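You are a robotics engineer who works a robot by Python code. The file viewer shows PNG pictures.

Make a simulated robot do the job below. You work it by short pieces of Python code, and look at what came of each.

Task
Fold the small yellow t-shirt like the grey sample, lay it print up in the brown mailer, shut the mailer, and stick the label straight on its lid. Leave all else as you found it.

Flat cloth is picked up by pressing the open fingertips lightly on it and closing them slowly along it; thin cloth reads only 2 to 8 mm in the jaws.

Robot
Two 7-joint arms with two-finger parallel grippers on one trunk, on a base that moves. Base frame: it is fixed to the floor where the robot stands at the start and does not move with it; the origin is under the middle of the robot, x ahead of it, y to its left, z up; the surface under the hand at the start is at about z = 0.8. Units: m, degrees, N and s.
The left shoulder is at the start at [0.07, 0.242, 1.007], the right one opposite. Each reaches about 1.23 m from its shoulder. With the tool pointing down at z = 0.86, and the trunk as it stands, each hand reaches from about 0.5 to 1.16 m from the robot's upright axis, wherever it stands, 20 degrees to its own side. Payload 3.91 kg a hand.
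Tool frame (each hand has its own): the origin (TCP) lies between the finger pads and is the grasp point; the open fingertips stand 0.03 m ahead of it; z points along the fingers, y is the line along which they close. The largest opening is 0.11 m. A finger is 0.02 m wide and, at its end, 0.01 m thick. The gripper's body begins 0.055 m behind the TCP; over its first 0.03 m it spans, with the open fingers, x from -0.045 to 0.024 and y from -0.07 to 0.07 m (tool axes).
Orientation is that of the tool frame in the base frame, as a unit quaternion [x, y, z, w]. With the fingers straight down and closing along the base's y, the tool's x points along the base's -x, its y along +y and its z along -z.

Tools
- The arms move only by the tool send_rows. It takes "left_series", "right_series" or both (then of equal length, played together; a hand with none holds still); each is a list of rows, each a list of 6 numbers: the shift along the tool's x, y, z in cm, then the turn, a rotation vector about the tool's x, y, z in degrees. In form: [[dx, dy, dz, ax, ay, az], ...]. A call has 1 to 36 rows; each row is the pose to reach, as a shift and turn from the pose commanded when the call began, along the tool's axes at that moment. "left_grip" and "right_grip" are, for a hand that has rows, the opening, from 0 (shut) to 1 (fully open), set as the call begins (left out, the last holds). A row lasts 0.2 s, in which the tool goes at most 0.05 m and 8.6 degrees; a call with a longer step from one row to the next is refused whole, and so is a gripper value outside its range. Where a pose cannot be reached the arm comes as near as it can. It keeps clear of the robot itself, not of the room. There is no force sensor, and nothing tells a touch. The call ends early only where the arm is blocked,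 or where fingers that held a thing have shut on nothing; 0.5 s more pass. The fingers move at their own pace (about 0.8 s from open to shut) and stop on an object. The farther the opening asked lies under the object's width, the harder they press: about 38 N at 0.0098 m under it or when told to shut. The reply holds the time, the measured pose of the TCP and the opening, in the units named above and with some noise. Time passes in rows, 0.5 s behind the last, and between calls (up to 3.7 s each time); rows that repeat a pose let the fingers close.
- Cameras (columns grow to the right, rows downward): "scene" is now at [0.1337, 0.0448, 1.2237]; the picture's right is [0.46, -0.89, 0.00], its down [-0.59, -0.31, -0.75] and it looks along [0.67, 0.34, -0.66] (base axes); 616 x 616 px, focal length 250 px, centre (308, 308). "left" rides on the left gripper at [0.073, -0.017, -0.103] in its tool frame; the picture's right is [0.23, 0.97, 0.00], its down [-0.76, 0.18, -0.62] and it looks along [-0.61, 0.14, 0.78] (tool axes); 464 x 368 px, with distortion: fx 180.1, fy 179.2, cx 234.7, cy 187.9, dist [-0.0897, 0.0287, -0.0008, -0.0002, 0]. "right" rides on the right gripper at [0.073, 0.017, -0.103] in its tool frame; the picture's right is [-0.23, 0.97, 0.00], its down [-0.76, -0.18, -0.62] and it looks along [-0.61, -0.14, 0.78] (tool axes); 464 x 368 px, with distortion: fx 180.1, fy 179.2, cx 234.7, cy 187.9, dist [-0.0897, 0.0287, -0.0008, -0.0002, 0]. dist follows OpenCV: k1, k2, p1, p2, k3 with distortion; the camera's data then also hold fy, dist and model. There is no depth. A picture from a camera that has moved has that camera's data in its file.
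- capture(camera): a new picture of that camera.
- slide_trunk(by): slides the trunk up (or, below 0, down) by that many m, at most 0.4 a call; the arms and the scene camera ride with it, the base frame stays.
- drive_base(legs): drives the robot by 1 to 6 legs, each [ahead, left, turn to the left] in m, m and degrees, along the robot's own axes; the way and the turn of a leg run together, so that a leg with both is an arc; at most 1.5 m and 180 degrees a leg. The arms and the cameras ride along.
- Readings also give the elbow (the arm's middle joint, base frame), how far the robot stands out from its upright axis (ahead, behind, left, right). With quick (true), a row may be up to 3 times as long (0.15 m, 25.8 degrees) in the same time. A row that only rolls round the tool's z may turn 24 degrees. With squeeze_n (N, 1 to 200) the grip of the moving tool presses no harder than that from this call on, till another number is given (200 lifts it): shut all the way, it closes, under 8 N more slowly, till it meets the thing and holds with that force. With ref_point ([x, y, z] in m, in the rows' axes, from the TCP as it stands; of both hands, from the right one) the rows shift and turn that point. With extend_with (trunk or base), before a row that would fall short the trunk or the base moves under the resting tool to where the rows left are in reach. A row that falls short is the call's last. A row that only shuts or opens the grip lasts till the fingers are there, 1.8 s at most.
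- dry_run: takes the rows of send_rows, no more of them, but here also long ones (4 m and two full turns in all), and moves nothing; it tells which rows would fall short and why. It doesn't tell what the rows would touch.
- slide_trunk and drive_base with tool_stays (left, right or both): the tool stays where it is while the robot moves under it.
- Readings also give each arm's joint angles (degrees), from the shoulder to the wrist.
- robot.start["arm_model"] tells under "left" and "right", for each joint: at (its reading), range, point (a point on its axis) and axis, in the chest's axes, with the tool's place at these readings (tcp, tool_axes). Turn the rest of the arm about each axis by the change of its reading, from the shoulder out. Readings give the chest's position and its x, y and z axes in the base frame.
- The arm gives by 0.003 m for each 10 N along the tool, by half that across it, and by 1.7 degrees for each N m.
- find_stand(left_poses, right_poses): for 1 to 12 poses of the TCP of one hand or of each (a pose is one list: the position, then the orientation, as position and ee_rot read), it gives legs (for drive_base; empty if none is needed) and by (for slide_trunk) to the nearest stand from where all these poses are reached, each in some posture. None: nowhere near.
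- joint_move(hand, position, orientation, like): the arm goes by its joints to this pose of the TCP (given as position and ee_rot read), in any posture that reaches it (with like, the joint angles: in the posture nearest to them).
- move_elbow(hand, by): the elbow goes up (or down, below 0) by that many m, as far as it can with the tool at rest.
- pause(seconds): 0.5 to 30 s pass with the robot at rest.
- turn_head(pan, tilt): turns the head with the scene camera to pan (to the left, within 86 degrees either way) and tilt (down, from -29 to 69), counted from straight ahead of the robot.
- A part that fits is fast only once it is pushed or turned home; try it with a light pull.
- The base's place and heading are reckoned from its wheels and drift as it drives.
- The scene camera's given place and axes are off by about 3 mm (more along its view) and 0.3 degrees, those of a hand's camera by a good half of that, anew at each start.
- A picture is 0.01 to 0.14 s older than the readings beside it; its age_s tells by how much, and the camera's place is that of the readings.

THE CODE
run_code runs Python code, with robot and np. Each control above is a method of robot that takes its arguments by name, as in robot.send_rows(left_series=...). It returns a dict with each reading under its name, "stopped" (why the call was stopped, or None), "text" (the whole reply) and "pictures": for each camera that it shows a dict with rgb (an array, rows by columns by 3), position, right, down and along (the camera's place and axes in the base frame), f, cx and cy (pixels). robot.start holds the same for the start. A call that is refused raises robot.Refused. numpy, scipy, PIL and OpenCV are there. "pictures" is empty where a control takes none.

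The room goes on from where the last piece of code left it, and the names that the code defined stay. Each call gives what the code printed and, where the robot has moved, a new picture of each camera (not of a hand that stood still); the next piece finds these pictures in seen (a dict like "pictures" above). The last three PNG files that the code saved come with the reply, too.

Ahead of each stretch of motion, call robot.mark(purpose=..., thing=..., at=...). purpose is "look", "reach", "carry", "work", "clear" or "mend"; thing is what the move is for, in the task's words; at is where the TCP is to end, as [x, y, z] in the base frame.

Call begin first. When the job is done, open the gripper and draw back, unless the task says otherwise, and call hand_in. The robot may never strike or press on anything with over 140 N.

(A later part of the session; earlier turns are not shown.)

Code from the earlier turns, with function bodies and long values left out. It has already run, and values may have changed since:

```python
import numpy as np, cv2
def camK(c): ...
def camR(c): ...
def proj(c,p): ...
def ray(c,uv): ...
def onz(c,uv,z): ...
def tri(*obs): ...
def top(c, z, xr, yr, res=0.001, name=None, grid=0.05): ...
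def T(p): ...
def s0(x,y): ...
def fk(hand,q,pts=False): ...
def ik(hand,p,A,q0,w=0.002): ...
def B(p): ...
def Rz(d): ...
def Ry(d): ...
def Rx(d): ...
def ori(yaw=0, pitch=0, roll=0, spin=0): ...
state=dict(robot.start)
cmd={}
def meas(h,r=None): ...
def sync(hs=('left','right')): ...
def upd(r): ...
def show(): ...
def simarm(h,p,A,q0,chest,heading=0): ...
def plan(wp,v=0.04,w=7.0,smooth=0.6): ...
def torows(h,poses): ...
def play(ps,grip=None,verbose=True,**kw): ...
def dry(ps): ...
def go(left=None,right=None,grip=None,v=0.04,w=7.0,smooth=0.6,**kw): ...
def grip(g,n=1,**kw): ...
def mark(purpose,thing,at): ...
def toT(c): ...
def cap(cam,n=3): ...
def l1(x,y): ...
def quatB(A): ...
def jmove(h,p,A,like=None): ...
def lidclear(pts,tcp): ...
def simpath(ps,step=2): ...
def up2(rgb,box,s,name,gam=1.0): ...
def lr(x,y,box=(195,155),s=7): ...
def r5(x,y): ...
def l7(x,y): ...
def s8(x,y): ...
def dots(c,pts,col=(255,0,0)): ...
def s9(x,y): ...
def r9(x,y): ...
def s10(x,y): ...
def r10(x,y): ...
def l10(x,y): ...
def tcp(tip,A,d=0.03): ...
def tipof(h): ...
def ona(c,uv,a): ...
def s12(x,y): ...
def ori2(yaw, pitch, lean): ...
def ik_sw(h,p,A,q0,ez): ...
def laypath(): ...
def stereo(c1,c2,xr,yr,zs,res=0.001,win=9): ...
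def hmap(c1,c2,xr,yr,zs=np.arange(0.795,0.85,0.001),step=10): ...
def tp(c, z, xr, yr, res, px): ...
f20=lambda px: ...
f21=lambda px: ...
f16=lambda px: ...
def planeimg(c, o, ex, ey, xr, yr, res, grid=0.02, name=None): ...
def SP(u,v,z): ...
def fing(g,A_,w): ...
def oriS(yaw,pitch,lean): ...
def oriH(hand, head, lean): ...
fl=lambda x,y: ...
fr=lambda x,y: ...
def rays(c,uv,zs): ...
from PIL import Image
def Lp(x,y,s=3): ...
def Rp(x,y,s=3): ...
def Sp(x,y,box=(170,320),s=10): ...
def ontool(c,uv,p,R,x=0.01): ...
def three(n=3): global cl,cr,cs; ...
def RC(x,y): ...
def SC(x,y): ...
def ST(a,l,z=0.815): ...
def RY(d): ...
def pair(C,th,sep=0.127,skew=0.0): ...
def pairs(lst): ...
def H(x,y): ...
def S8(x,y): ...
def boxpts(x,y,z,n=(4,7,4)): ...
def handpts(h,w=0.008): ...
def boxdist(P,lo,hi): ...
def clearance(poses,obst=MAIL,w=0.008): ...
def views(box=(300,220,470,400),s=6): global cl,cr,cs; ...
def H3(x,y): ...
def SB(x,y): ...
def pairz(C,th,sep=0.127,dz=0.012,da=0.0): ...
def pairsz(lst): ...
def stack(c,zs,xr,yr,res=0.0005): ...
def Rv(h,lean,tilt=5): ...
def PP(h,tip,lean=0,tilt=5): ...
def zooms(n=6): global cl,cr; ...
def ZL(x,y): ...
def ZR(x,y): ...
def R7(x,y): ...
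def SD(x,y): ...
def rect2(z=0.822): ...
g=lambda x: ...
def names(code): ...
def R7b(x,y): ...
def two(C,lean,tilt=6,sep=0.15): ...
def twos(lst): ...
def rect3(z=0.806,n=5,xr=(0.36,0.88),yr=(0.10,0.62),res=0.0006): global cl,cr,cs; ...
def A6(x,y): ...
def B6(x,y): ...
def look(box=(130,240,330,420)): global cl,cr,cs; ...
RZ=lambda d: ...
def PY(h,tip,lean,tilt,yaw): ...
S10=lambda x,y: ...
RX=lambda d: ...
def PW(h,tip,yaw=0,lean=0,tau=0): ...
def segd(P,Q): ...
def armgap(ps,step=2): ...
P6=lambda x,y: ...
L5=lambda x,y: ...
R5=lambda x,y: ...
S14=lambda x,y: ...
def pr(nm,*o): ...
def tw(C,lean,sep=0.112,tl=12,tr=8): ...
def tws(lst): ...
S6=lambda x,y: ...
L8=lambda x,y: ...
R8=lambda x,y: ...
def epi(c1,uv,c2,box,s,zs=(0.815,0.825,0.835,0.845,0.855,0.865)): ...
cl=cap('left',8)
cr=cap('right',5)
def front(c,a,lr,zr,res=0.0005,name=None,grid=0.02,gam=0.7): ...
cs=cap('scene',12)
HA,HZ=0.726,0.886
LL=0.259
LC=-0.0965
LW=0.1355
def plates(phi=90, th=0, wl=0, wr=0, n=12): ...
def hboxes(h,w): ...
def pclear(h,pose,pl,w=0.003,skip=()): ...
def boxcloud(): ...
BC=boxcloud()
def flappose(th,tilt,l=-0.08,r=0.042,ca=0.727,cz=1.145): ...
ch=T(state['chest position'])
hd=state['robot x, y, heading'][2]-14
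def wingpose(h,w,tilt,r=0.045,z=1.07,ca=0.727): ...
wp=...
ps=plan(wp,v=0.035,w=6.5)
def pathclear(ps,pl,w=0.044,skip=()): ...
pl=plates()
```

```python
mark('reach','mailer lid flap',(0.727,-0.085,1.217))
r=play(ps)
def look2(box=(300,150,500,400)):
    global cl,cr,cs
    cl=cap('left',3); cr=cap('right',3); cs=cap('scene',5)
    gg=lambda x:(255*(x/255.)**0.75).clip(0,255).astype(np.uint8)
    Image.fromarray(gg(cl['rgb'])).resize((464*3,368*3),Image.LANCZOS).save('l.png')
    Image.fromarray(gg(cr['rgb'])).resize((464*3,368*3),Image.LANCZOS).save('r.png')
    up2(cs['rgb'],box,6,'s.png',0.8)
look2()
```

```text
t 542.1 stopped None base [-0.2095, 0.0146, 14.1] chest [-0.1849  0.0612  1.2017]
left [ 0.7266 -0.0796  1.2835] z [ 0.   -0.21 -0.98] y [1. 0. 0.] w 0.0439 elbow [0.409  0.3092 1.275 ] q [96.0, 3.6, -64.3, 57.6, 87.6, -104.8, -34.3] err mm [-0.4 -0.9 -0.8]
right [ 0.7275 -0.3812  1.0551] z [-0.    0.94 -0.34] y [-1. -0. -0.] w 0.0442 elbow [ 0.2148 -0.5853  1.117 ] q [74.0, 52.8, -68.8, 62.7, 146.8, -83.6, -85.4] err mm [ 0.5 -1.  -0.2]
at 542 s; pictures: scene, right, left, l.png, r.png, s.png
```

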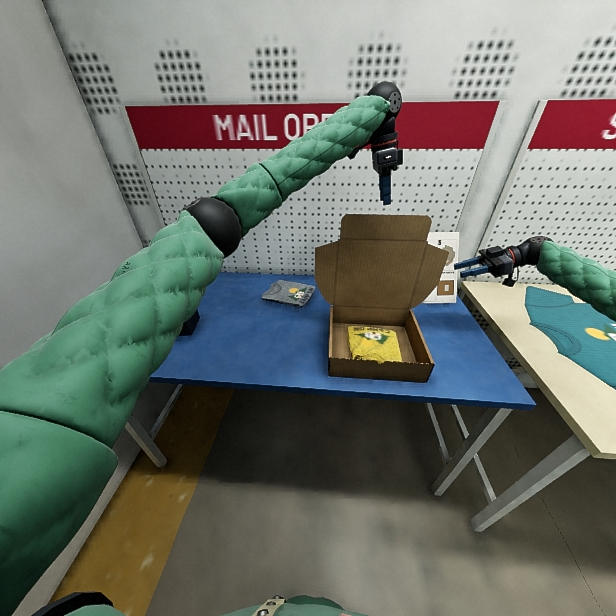

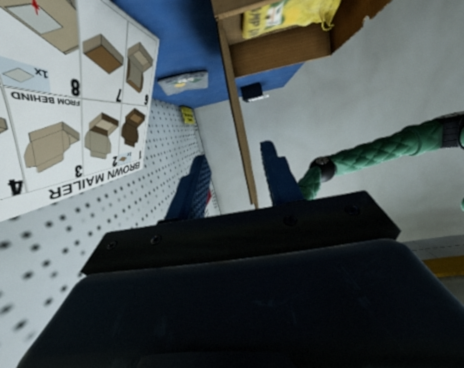

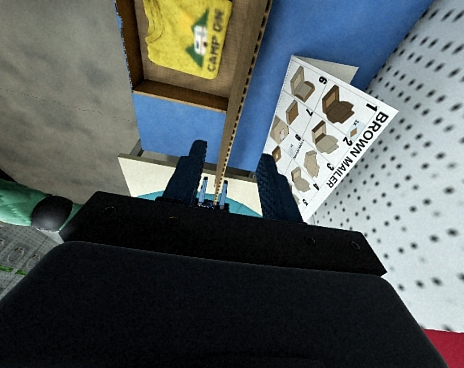

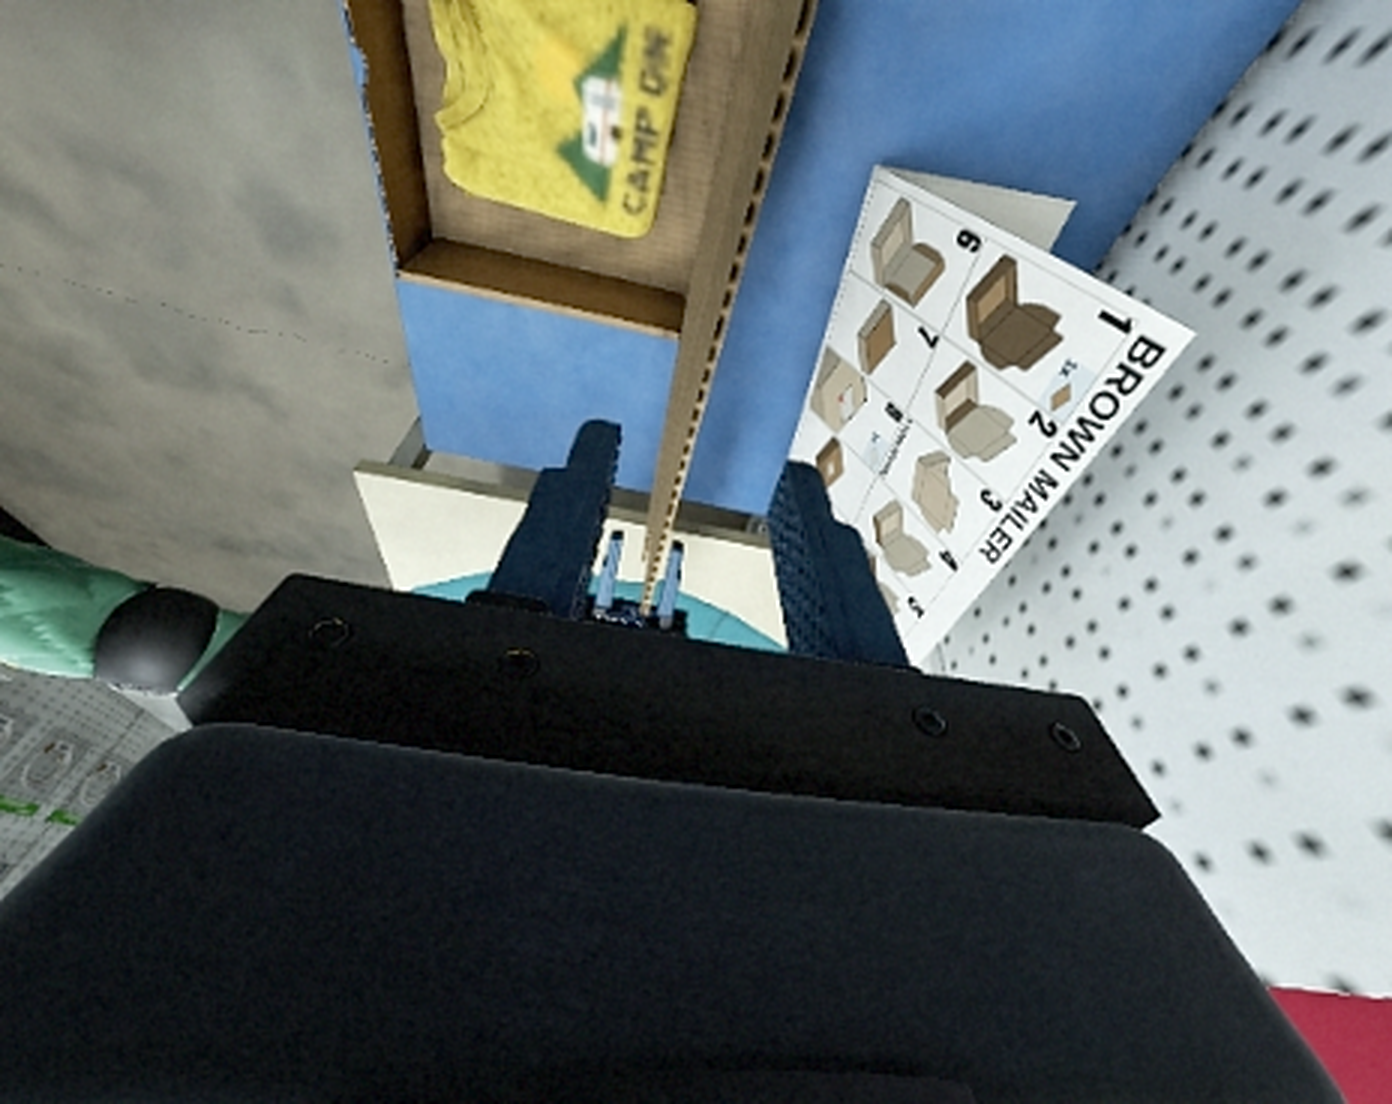

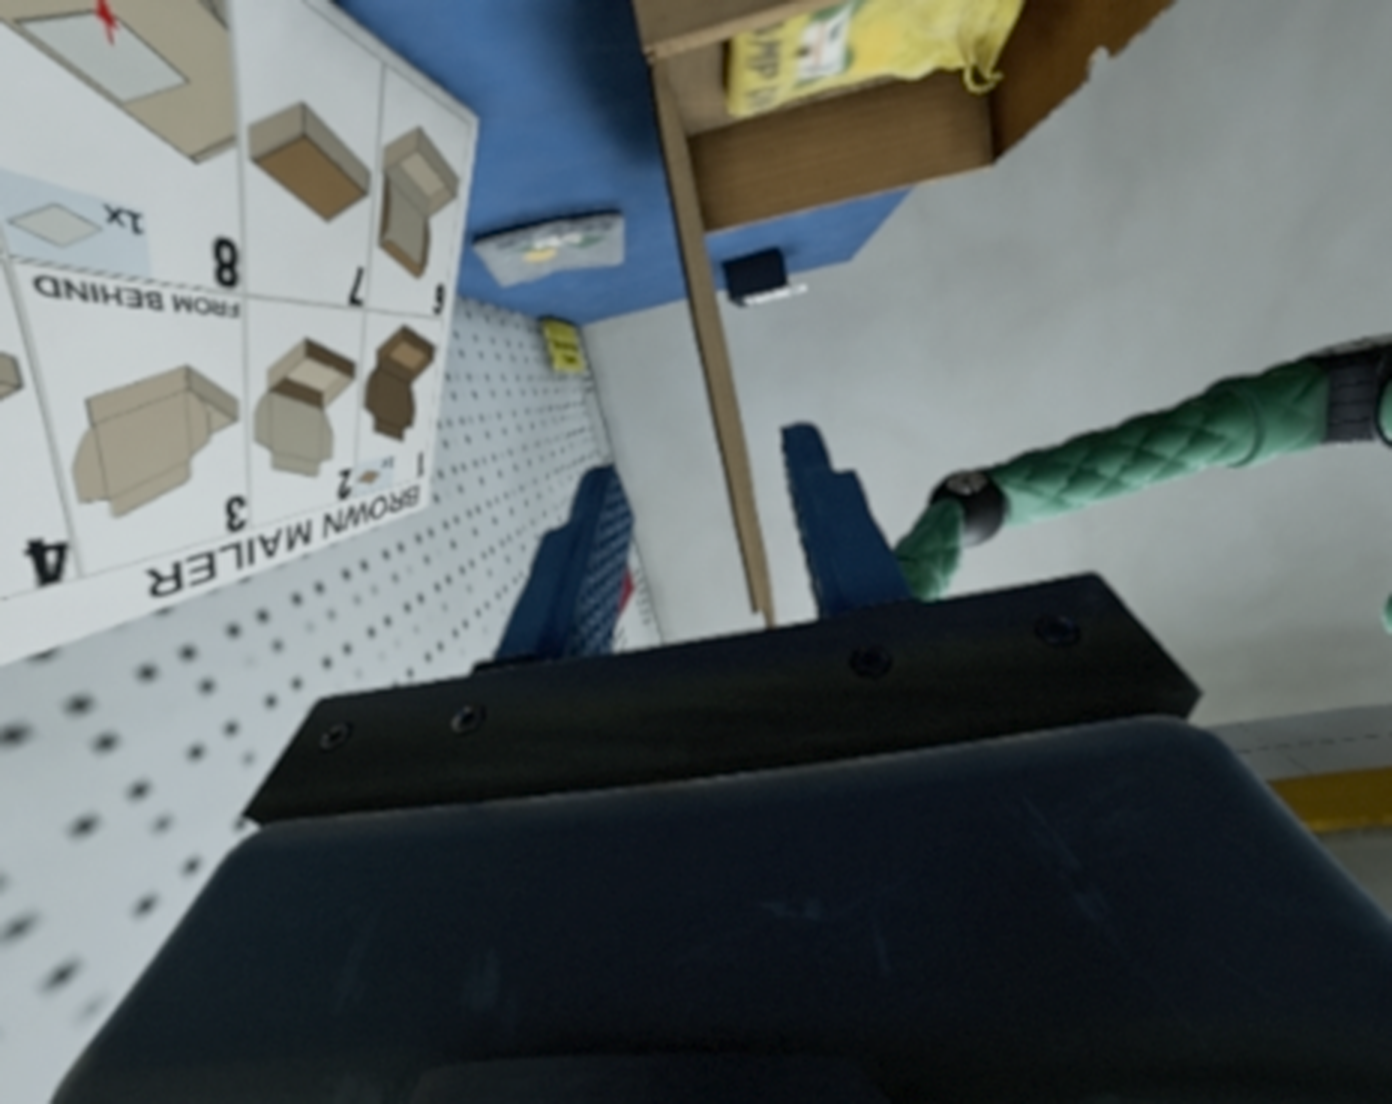

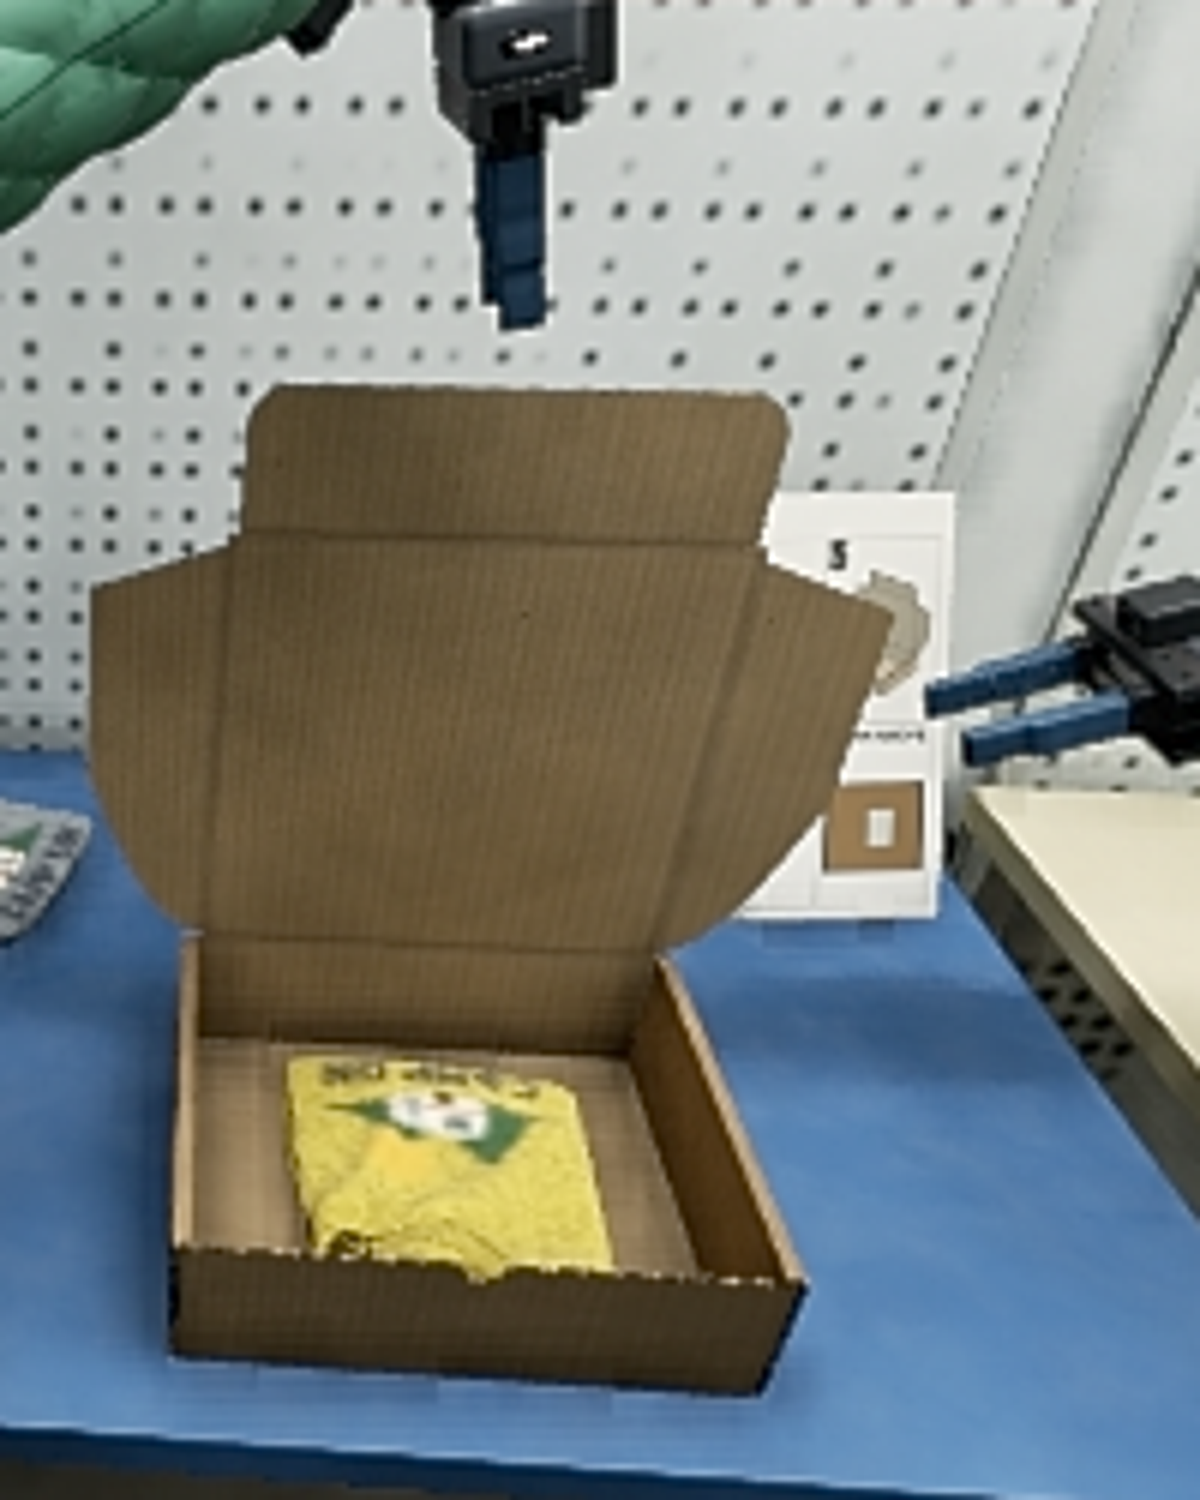

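```python
for uv in ((806,15),(745,235),(690,440),(652,585)): print('flap top',np.round(onz(cl,H3(*uv),1.222),4))
def onl(c,uv,l): v=ray(c,uv); return c['position']+v*(l-c['position'][1])/v[1]
for uv in ((690,280),(722,450),(752,608)): print('wing edge',np.round(onl(cr,H3(*uv),-0.307),4))
print('hinge corner',np.round(onl(cr,H3(652,58),-0.236),4))
o=(300,150)
for nm,uv in (('flap crease L',(245,533)),('flap crease R',(762,546)),('flap crease mid',(500,540)),('top',(520,388)),('hinge',(430,946)),('wcL',(222,650)),('wcR',(735,650)),('wLtip',(92,588)),('wRtip',(893,615))):
    print(nm,np.round(ona(cs,Sp(*uv,o,6),0.730),4))
im=front(cs,0.730,(-0.36,0.16),(0.84,1.27),0.0005,'f.png')
print(proj(cs,np.array([[0.727-0.022,-0.085,1.254]]))*6-np.array(o)*6)
```

```text
flap top [0.723  0.0085 1.222 ]
flap top [ 0.7224 -0.0335  1.222 ]
flap top [ 0.722  -0.0998  1.222 ]
flap top [ 0.7215 -0.1834  1.222 ]
wing edge [ 0.723  -0.307   0.9865]
wing edge [ 0.724  -0.307   1.0443]
wing edge [ 0.7248 -0.307   1.1073]
hinge corner [ 0.7244 -0.236   0.8847]
flap crease L [0.73   0.0344 1.1464]
flap crease R [ 0.73   -0.2293  1.1466]
flap crease mid [ 0.73   -0.0973  1.1462]
top [ 0.73   -0.0942  1.2227]
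hinge [ 0.73   -0.0978  0.8872]
wcL [0.73   0.0424 1.08  ]
wcR [ 0.73   -0.2303  1.0892]
wLtip [0.73   0.1147 1.1137]
wRtip [ 0.73   -0.3049  1.1114]
[[518.2158932 330.6226539]]
at 542 s; pictures: f.png
```

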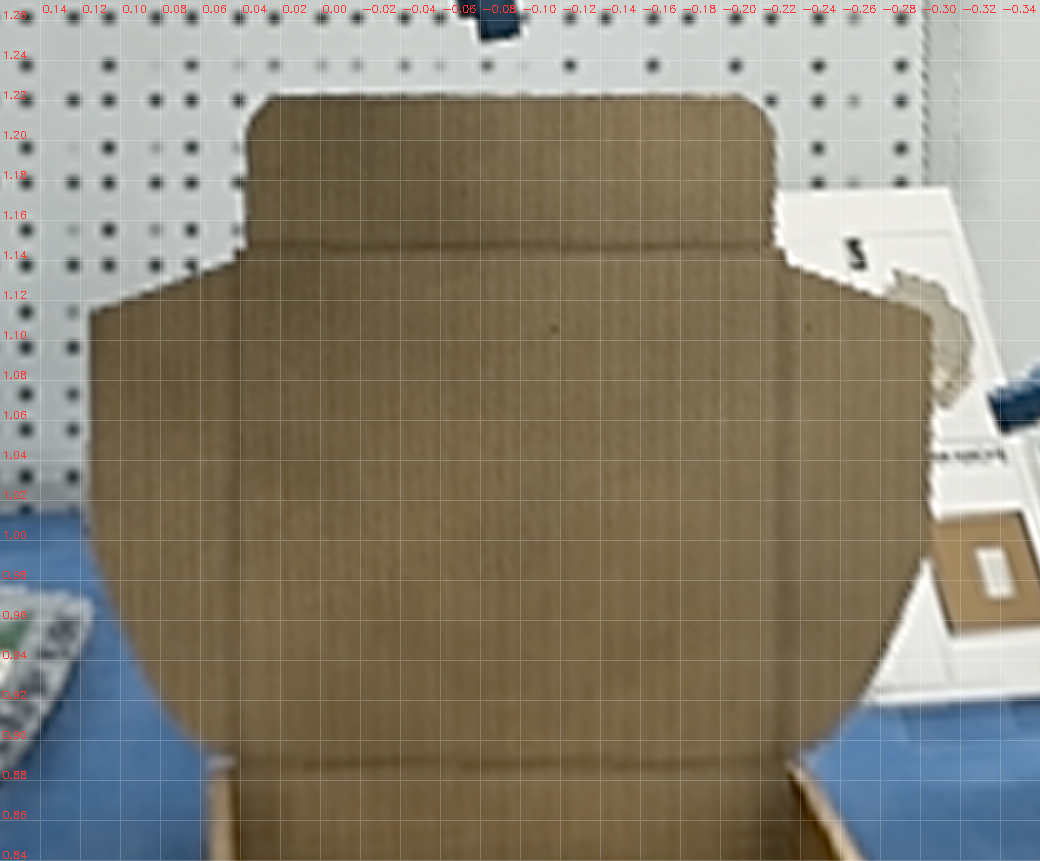

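```python
HA,HZ=0.7235,0.887; LC=-0.095; LW=0.136
mark('reach','mailer lid flap',(0.7225,-0.085,1.216))
r=go(left=[PP('left',(0.7225,-0.088,1.235),0,12),PP('left',(0.7225,-0.092,1.186),0,12)],grip={'left':0.18},v=0.025,verbose=False)
r=play({'left':[cmd['left']]},grip={'left':0.0})
look2()
```

```text
t 544.3 stopped None base [-0.2095, 0.0146, 14.1] chest [-0.1849  0.0612  1.2024]
left [ 0.7224 -0.0864  1.2147] z [-0.   -0.21 -0.98] y [ 1.  0. -0.] w 0.0023 elbow [0.4121 0.3219 1.233 ] q [91.5, 5.0, -66.1, 62.1, 86.2, -101.4, -32.6] err mm [-0.1 -0.7 -0.6]
right [ 0.7275 -0.3812  1.055 ] z [-0.    0.94 -0.34] y [-1. -0. -0.] w 0.0442 elbow [ 0.2157 -0.5856  1.118 ] q [73.9, 52.8, -68.8, 62.6, 146.8, -83.6, -85.5] err mm [ 0.5 -1.  -0.3]
at 545 s; pictures: scene, left, l.png, r.png, s.png
```

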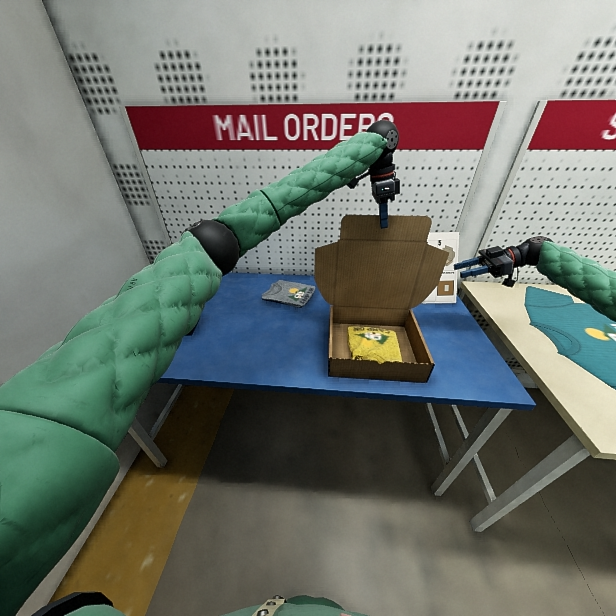

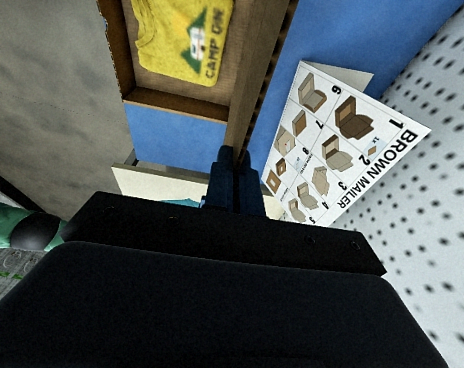

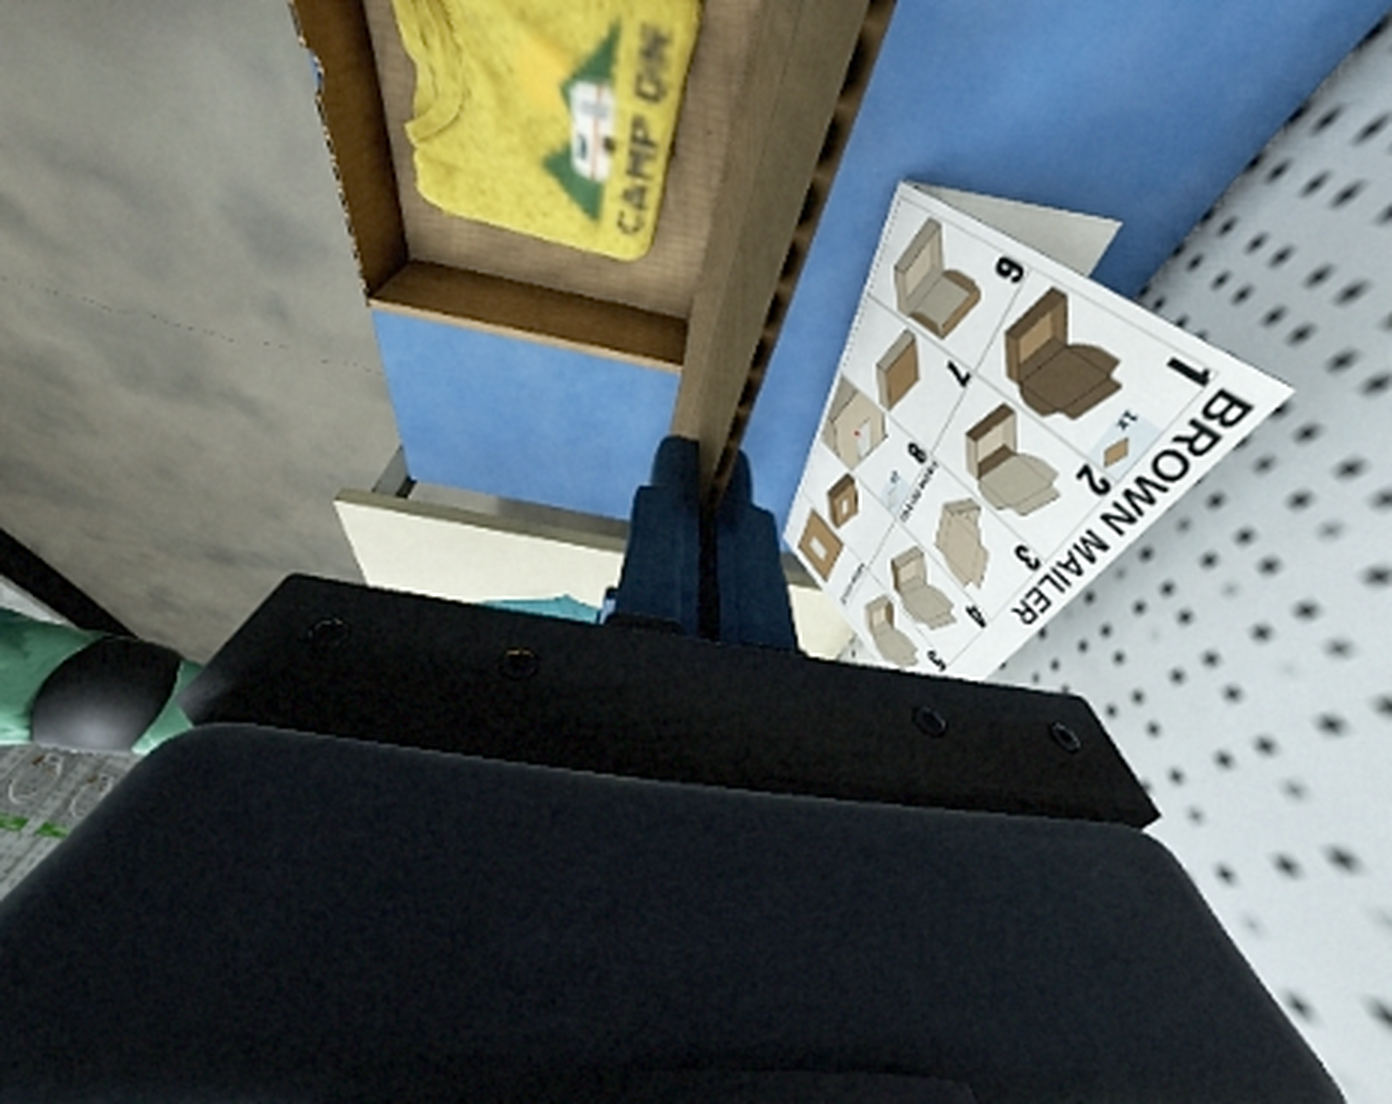

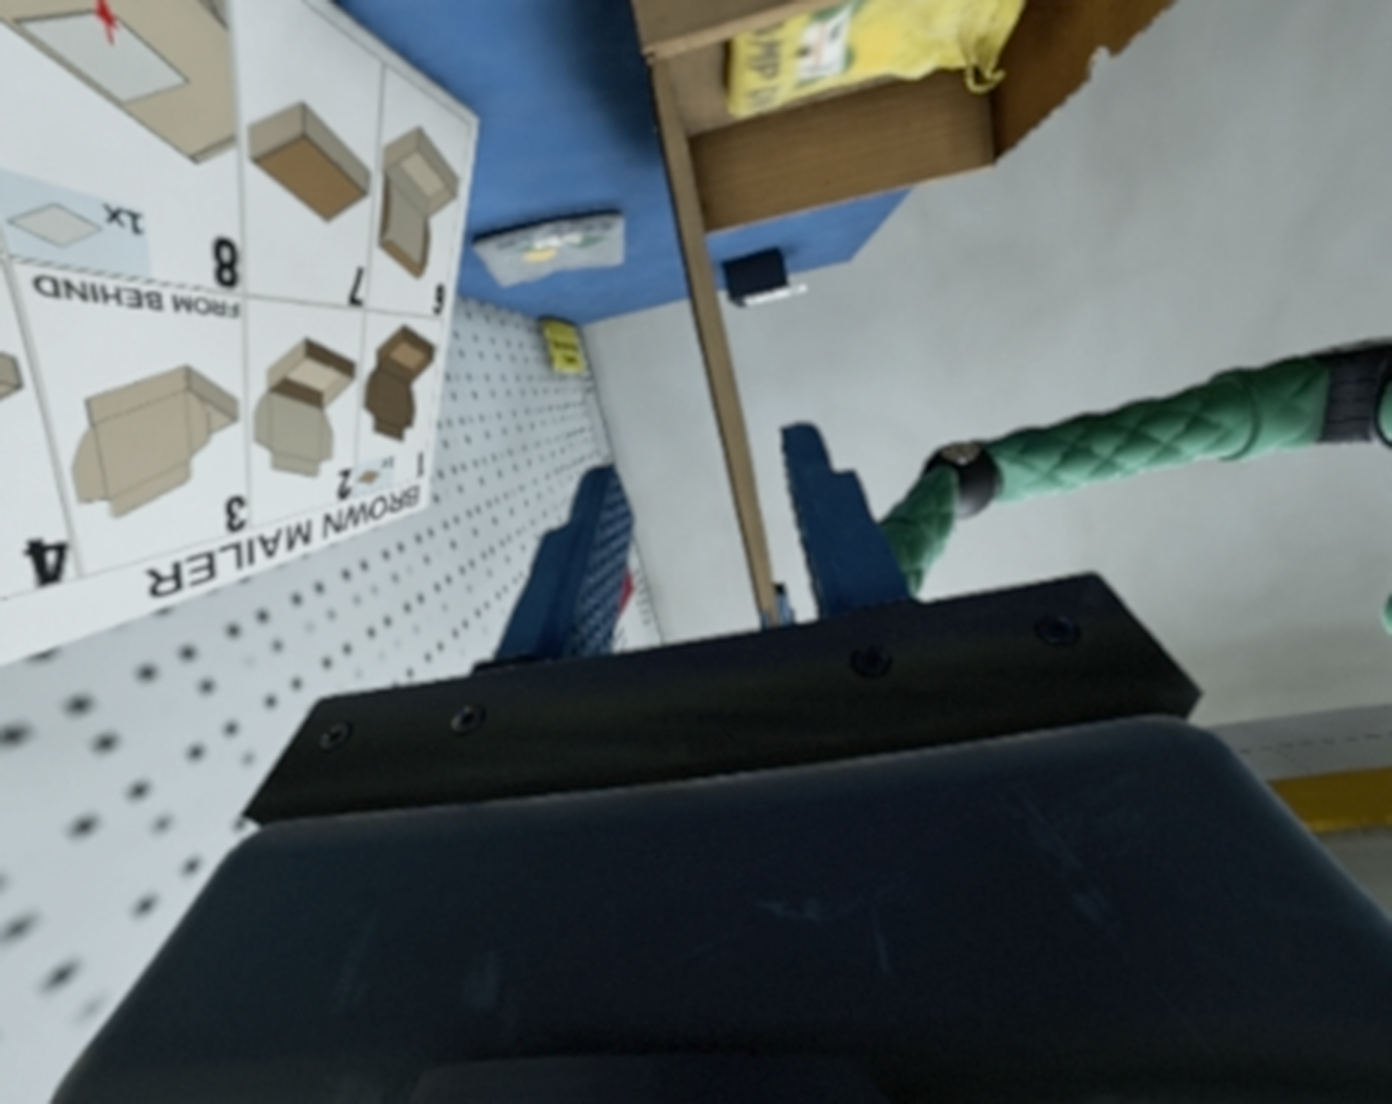

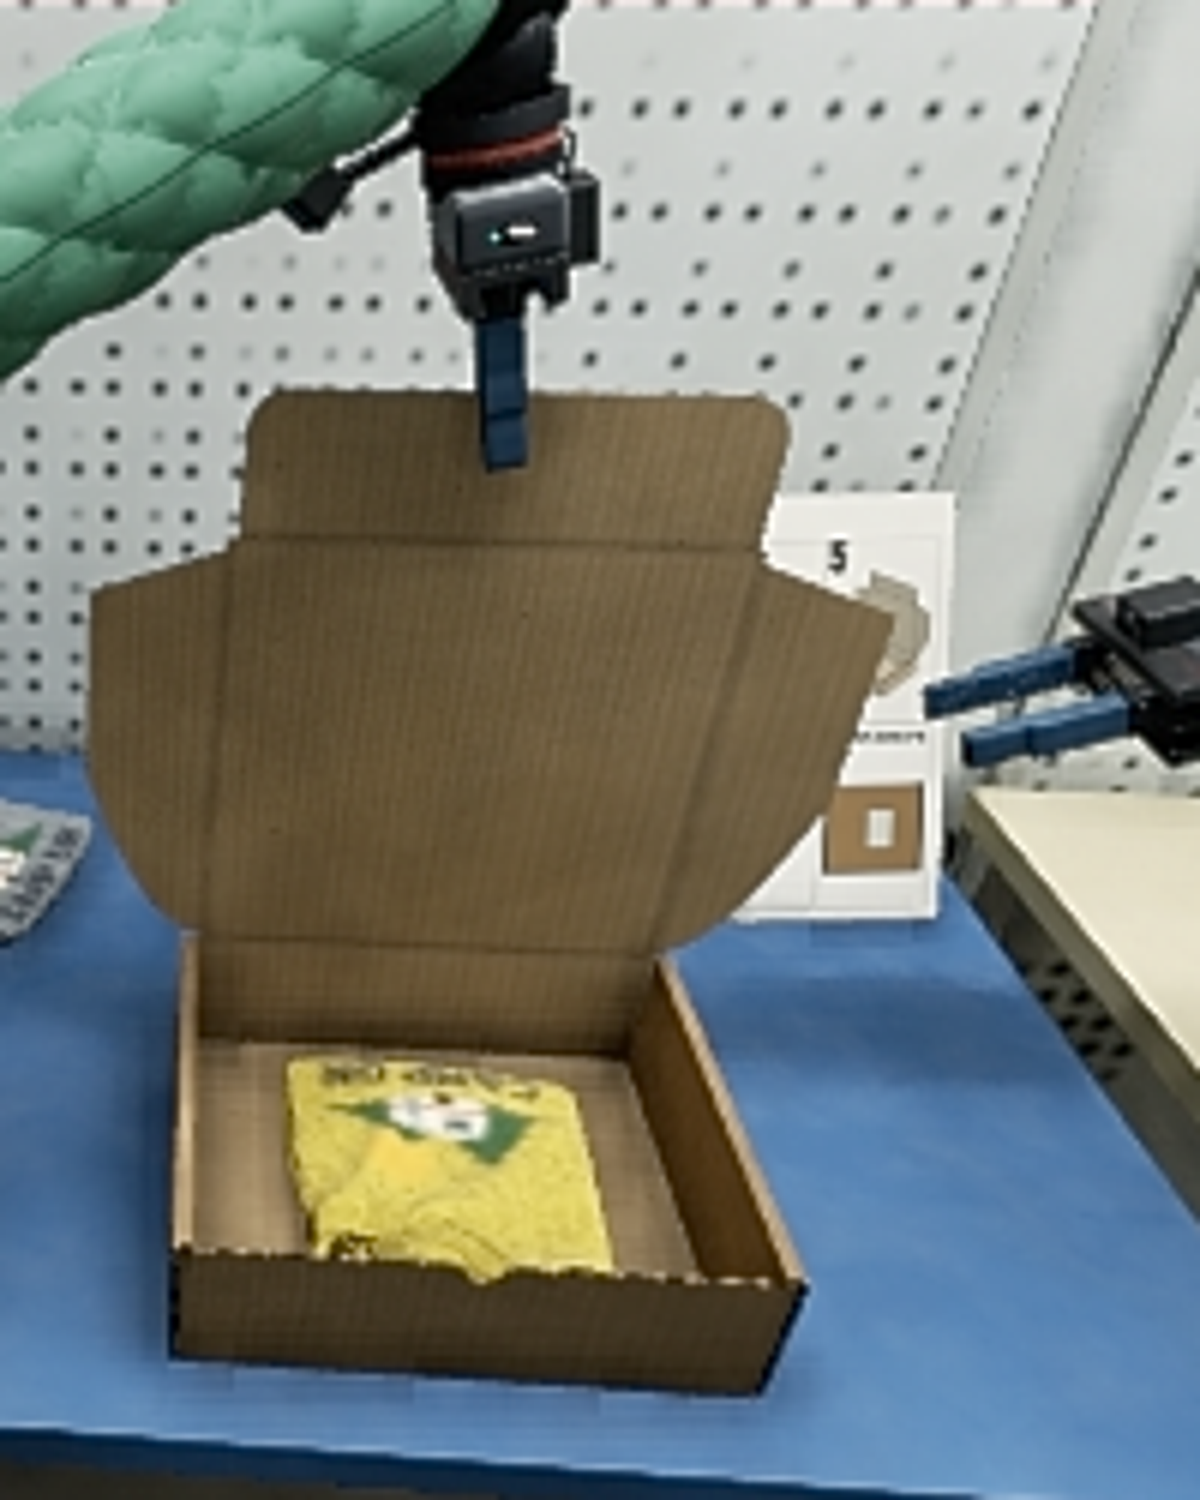

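```python
def rotabout(pose,piv,Rm):
    p,A=pose; piv=np.array(piv,float); return (piv+Rm@(p-piv),Rm@A)
def ease(a0,a1,step=7.0,ramp=2):
    n=int(np.ceil(abs(a1-a0)/step+ramp)); w=np.minimum(1,np.minimum(np.arange(1,n+1),np.arange(n,0,-1))/(ramp+1)); return a0+(a1-a0)*np.cumsum(w)/w.sum()
F0=cmd['left']; FP=(0.722,0,1.147)
fl=lambda th: rotabout(F0,FP,RY(-th))
print(np.round(fl(90)[1][:,2],2),np.round(fl(90)[0],3))
ps={'left':[fl(t_) for t_ in ease(0,80,7)]}
r=dry(ps)
if 'every row' in r['text']:
    mark('work','mailer lid flap',fl(130)[0])
    r=play(ps); look2()
```

```text
[ 0.98 -0.21 -0.  ] [ 0.654 -0.086  1.148]
dry: 14 rows; every row is in reach
t 547.9 stopped None base [-0.2095, 0.0146, 14.1] chest [-0.1858  0.0621  1.2004]
left [ 0.654  -0.0868  1.1586] z [ 0.96 -0.21 -0.18] y [ 0.18 -0.    0.98] w 0.0023 elbow [0.3931 0.4523 1.168 ] q [86.1, 19.3, -85.6, 106.2, 8.4, -75.5, -4.5] err mm [-0.8 -1.  -0.8]
right [ 0.7275 -0.3813  1.055 ] z [-0.    0.94 -0.34] y [-1. -0. -0.] w 0.0442 elbow [ 0.2157 -0.5856  1.116 ] q [74.0, 52.7, -68.8, 62.4, 146.8, -83.8, -85.4] err mm [ 0.5 -1.1 -0.3]
at 548 s; pictures: scene, left, l.png, r.png, s.png
```

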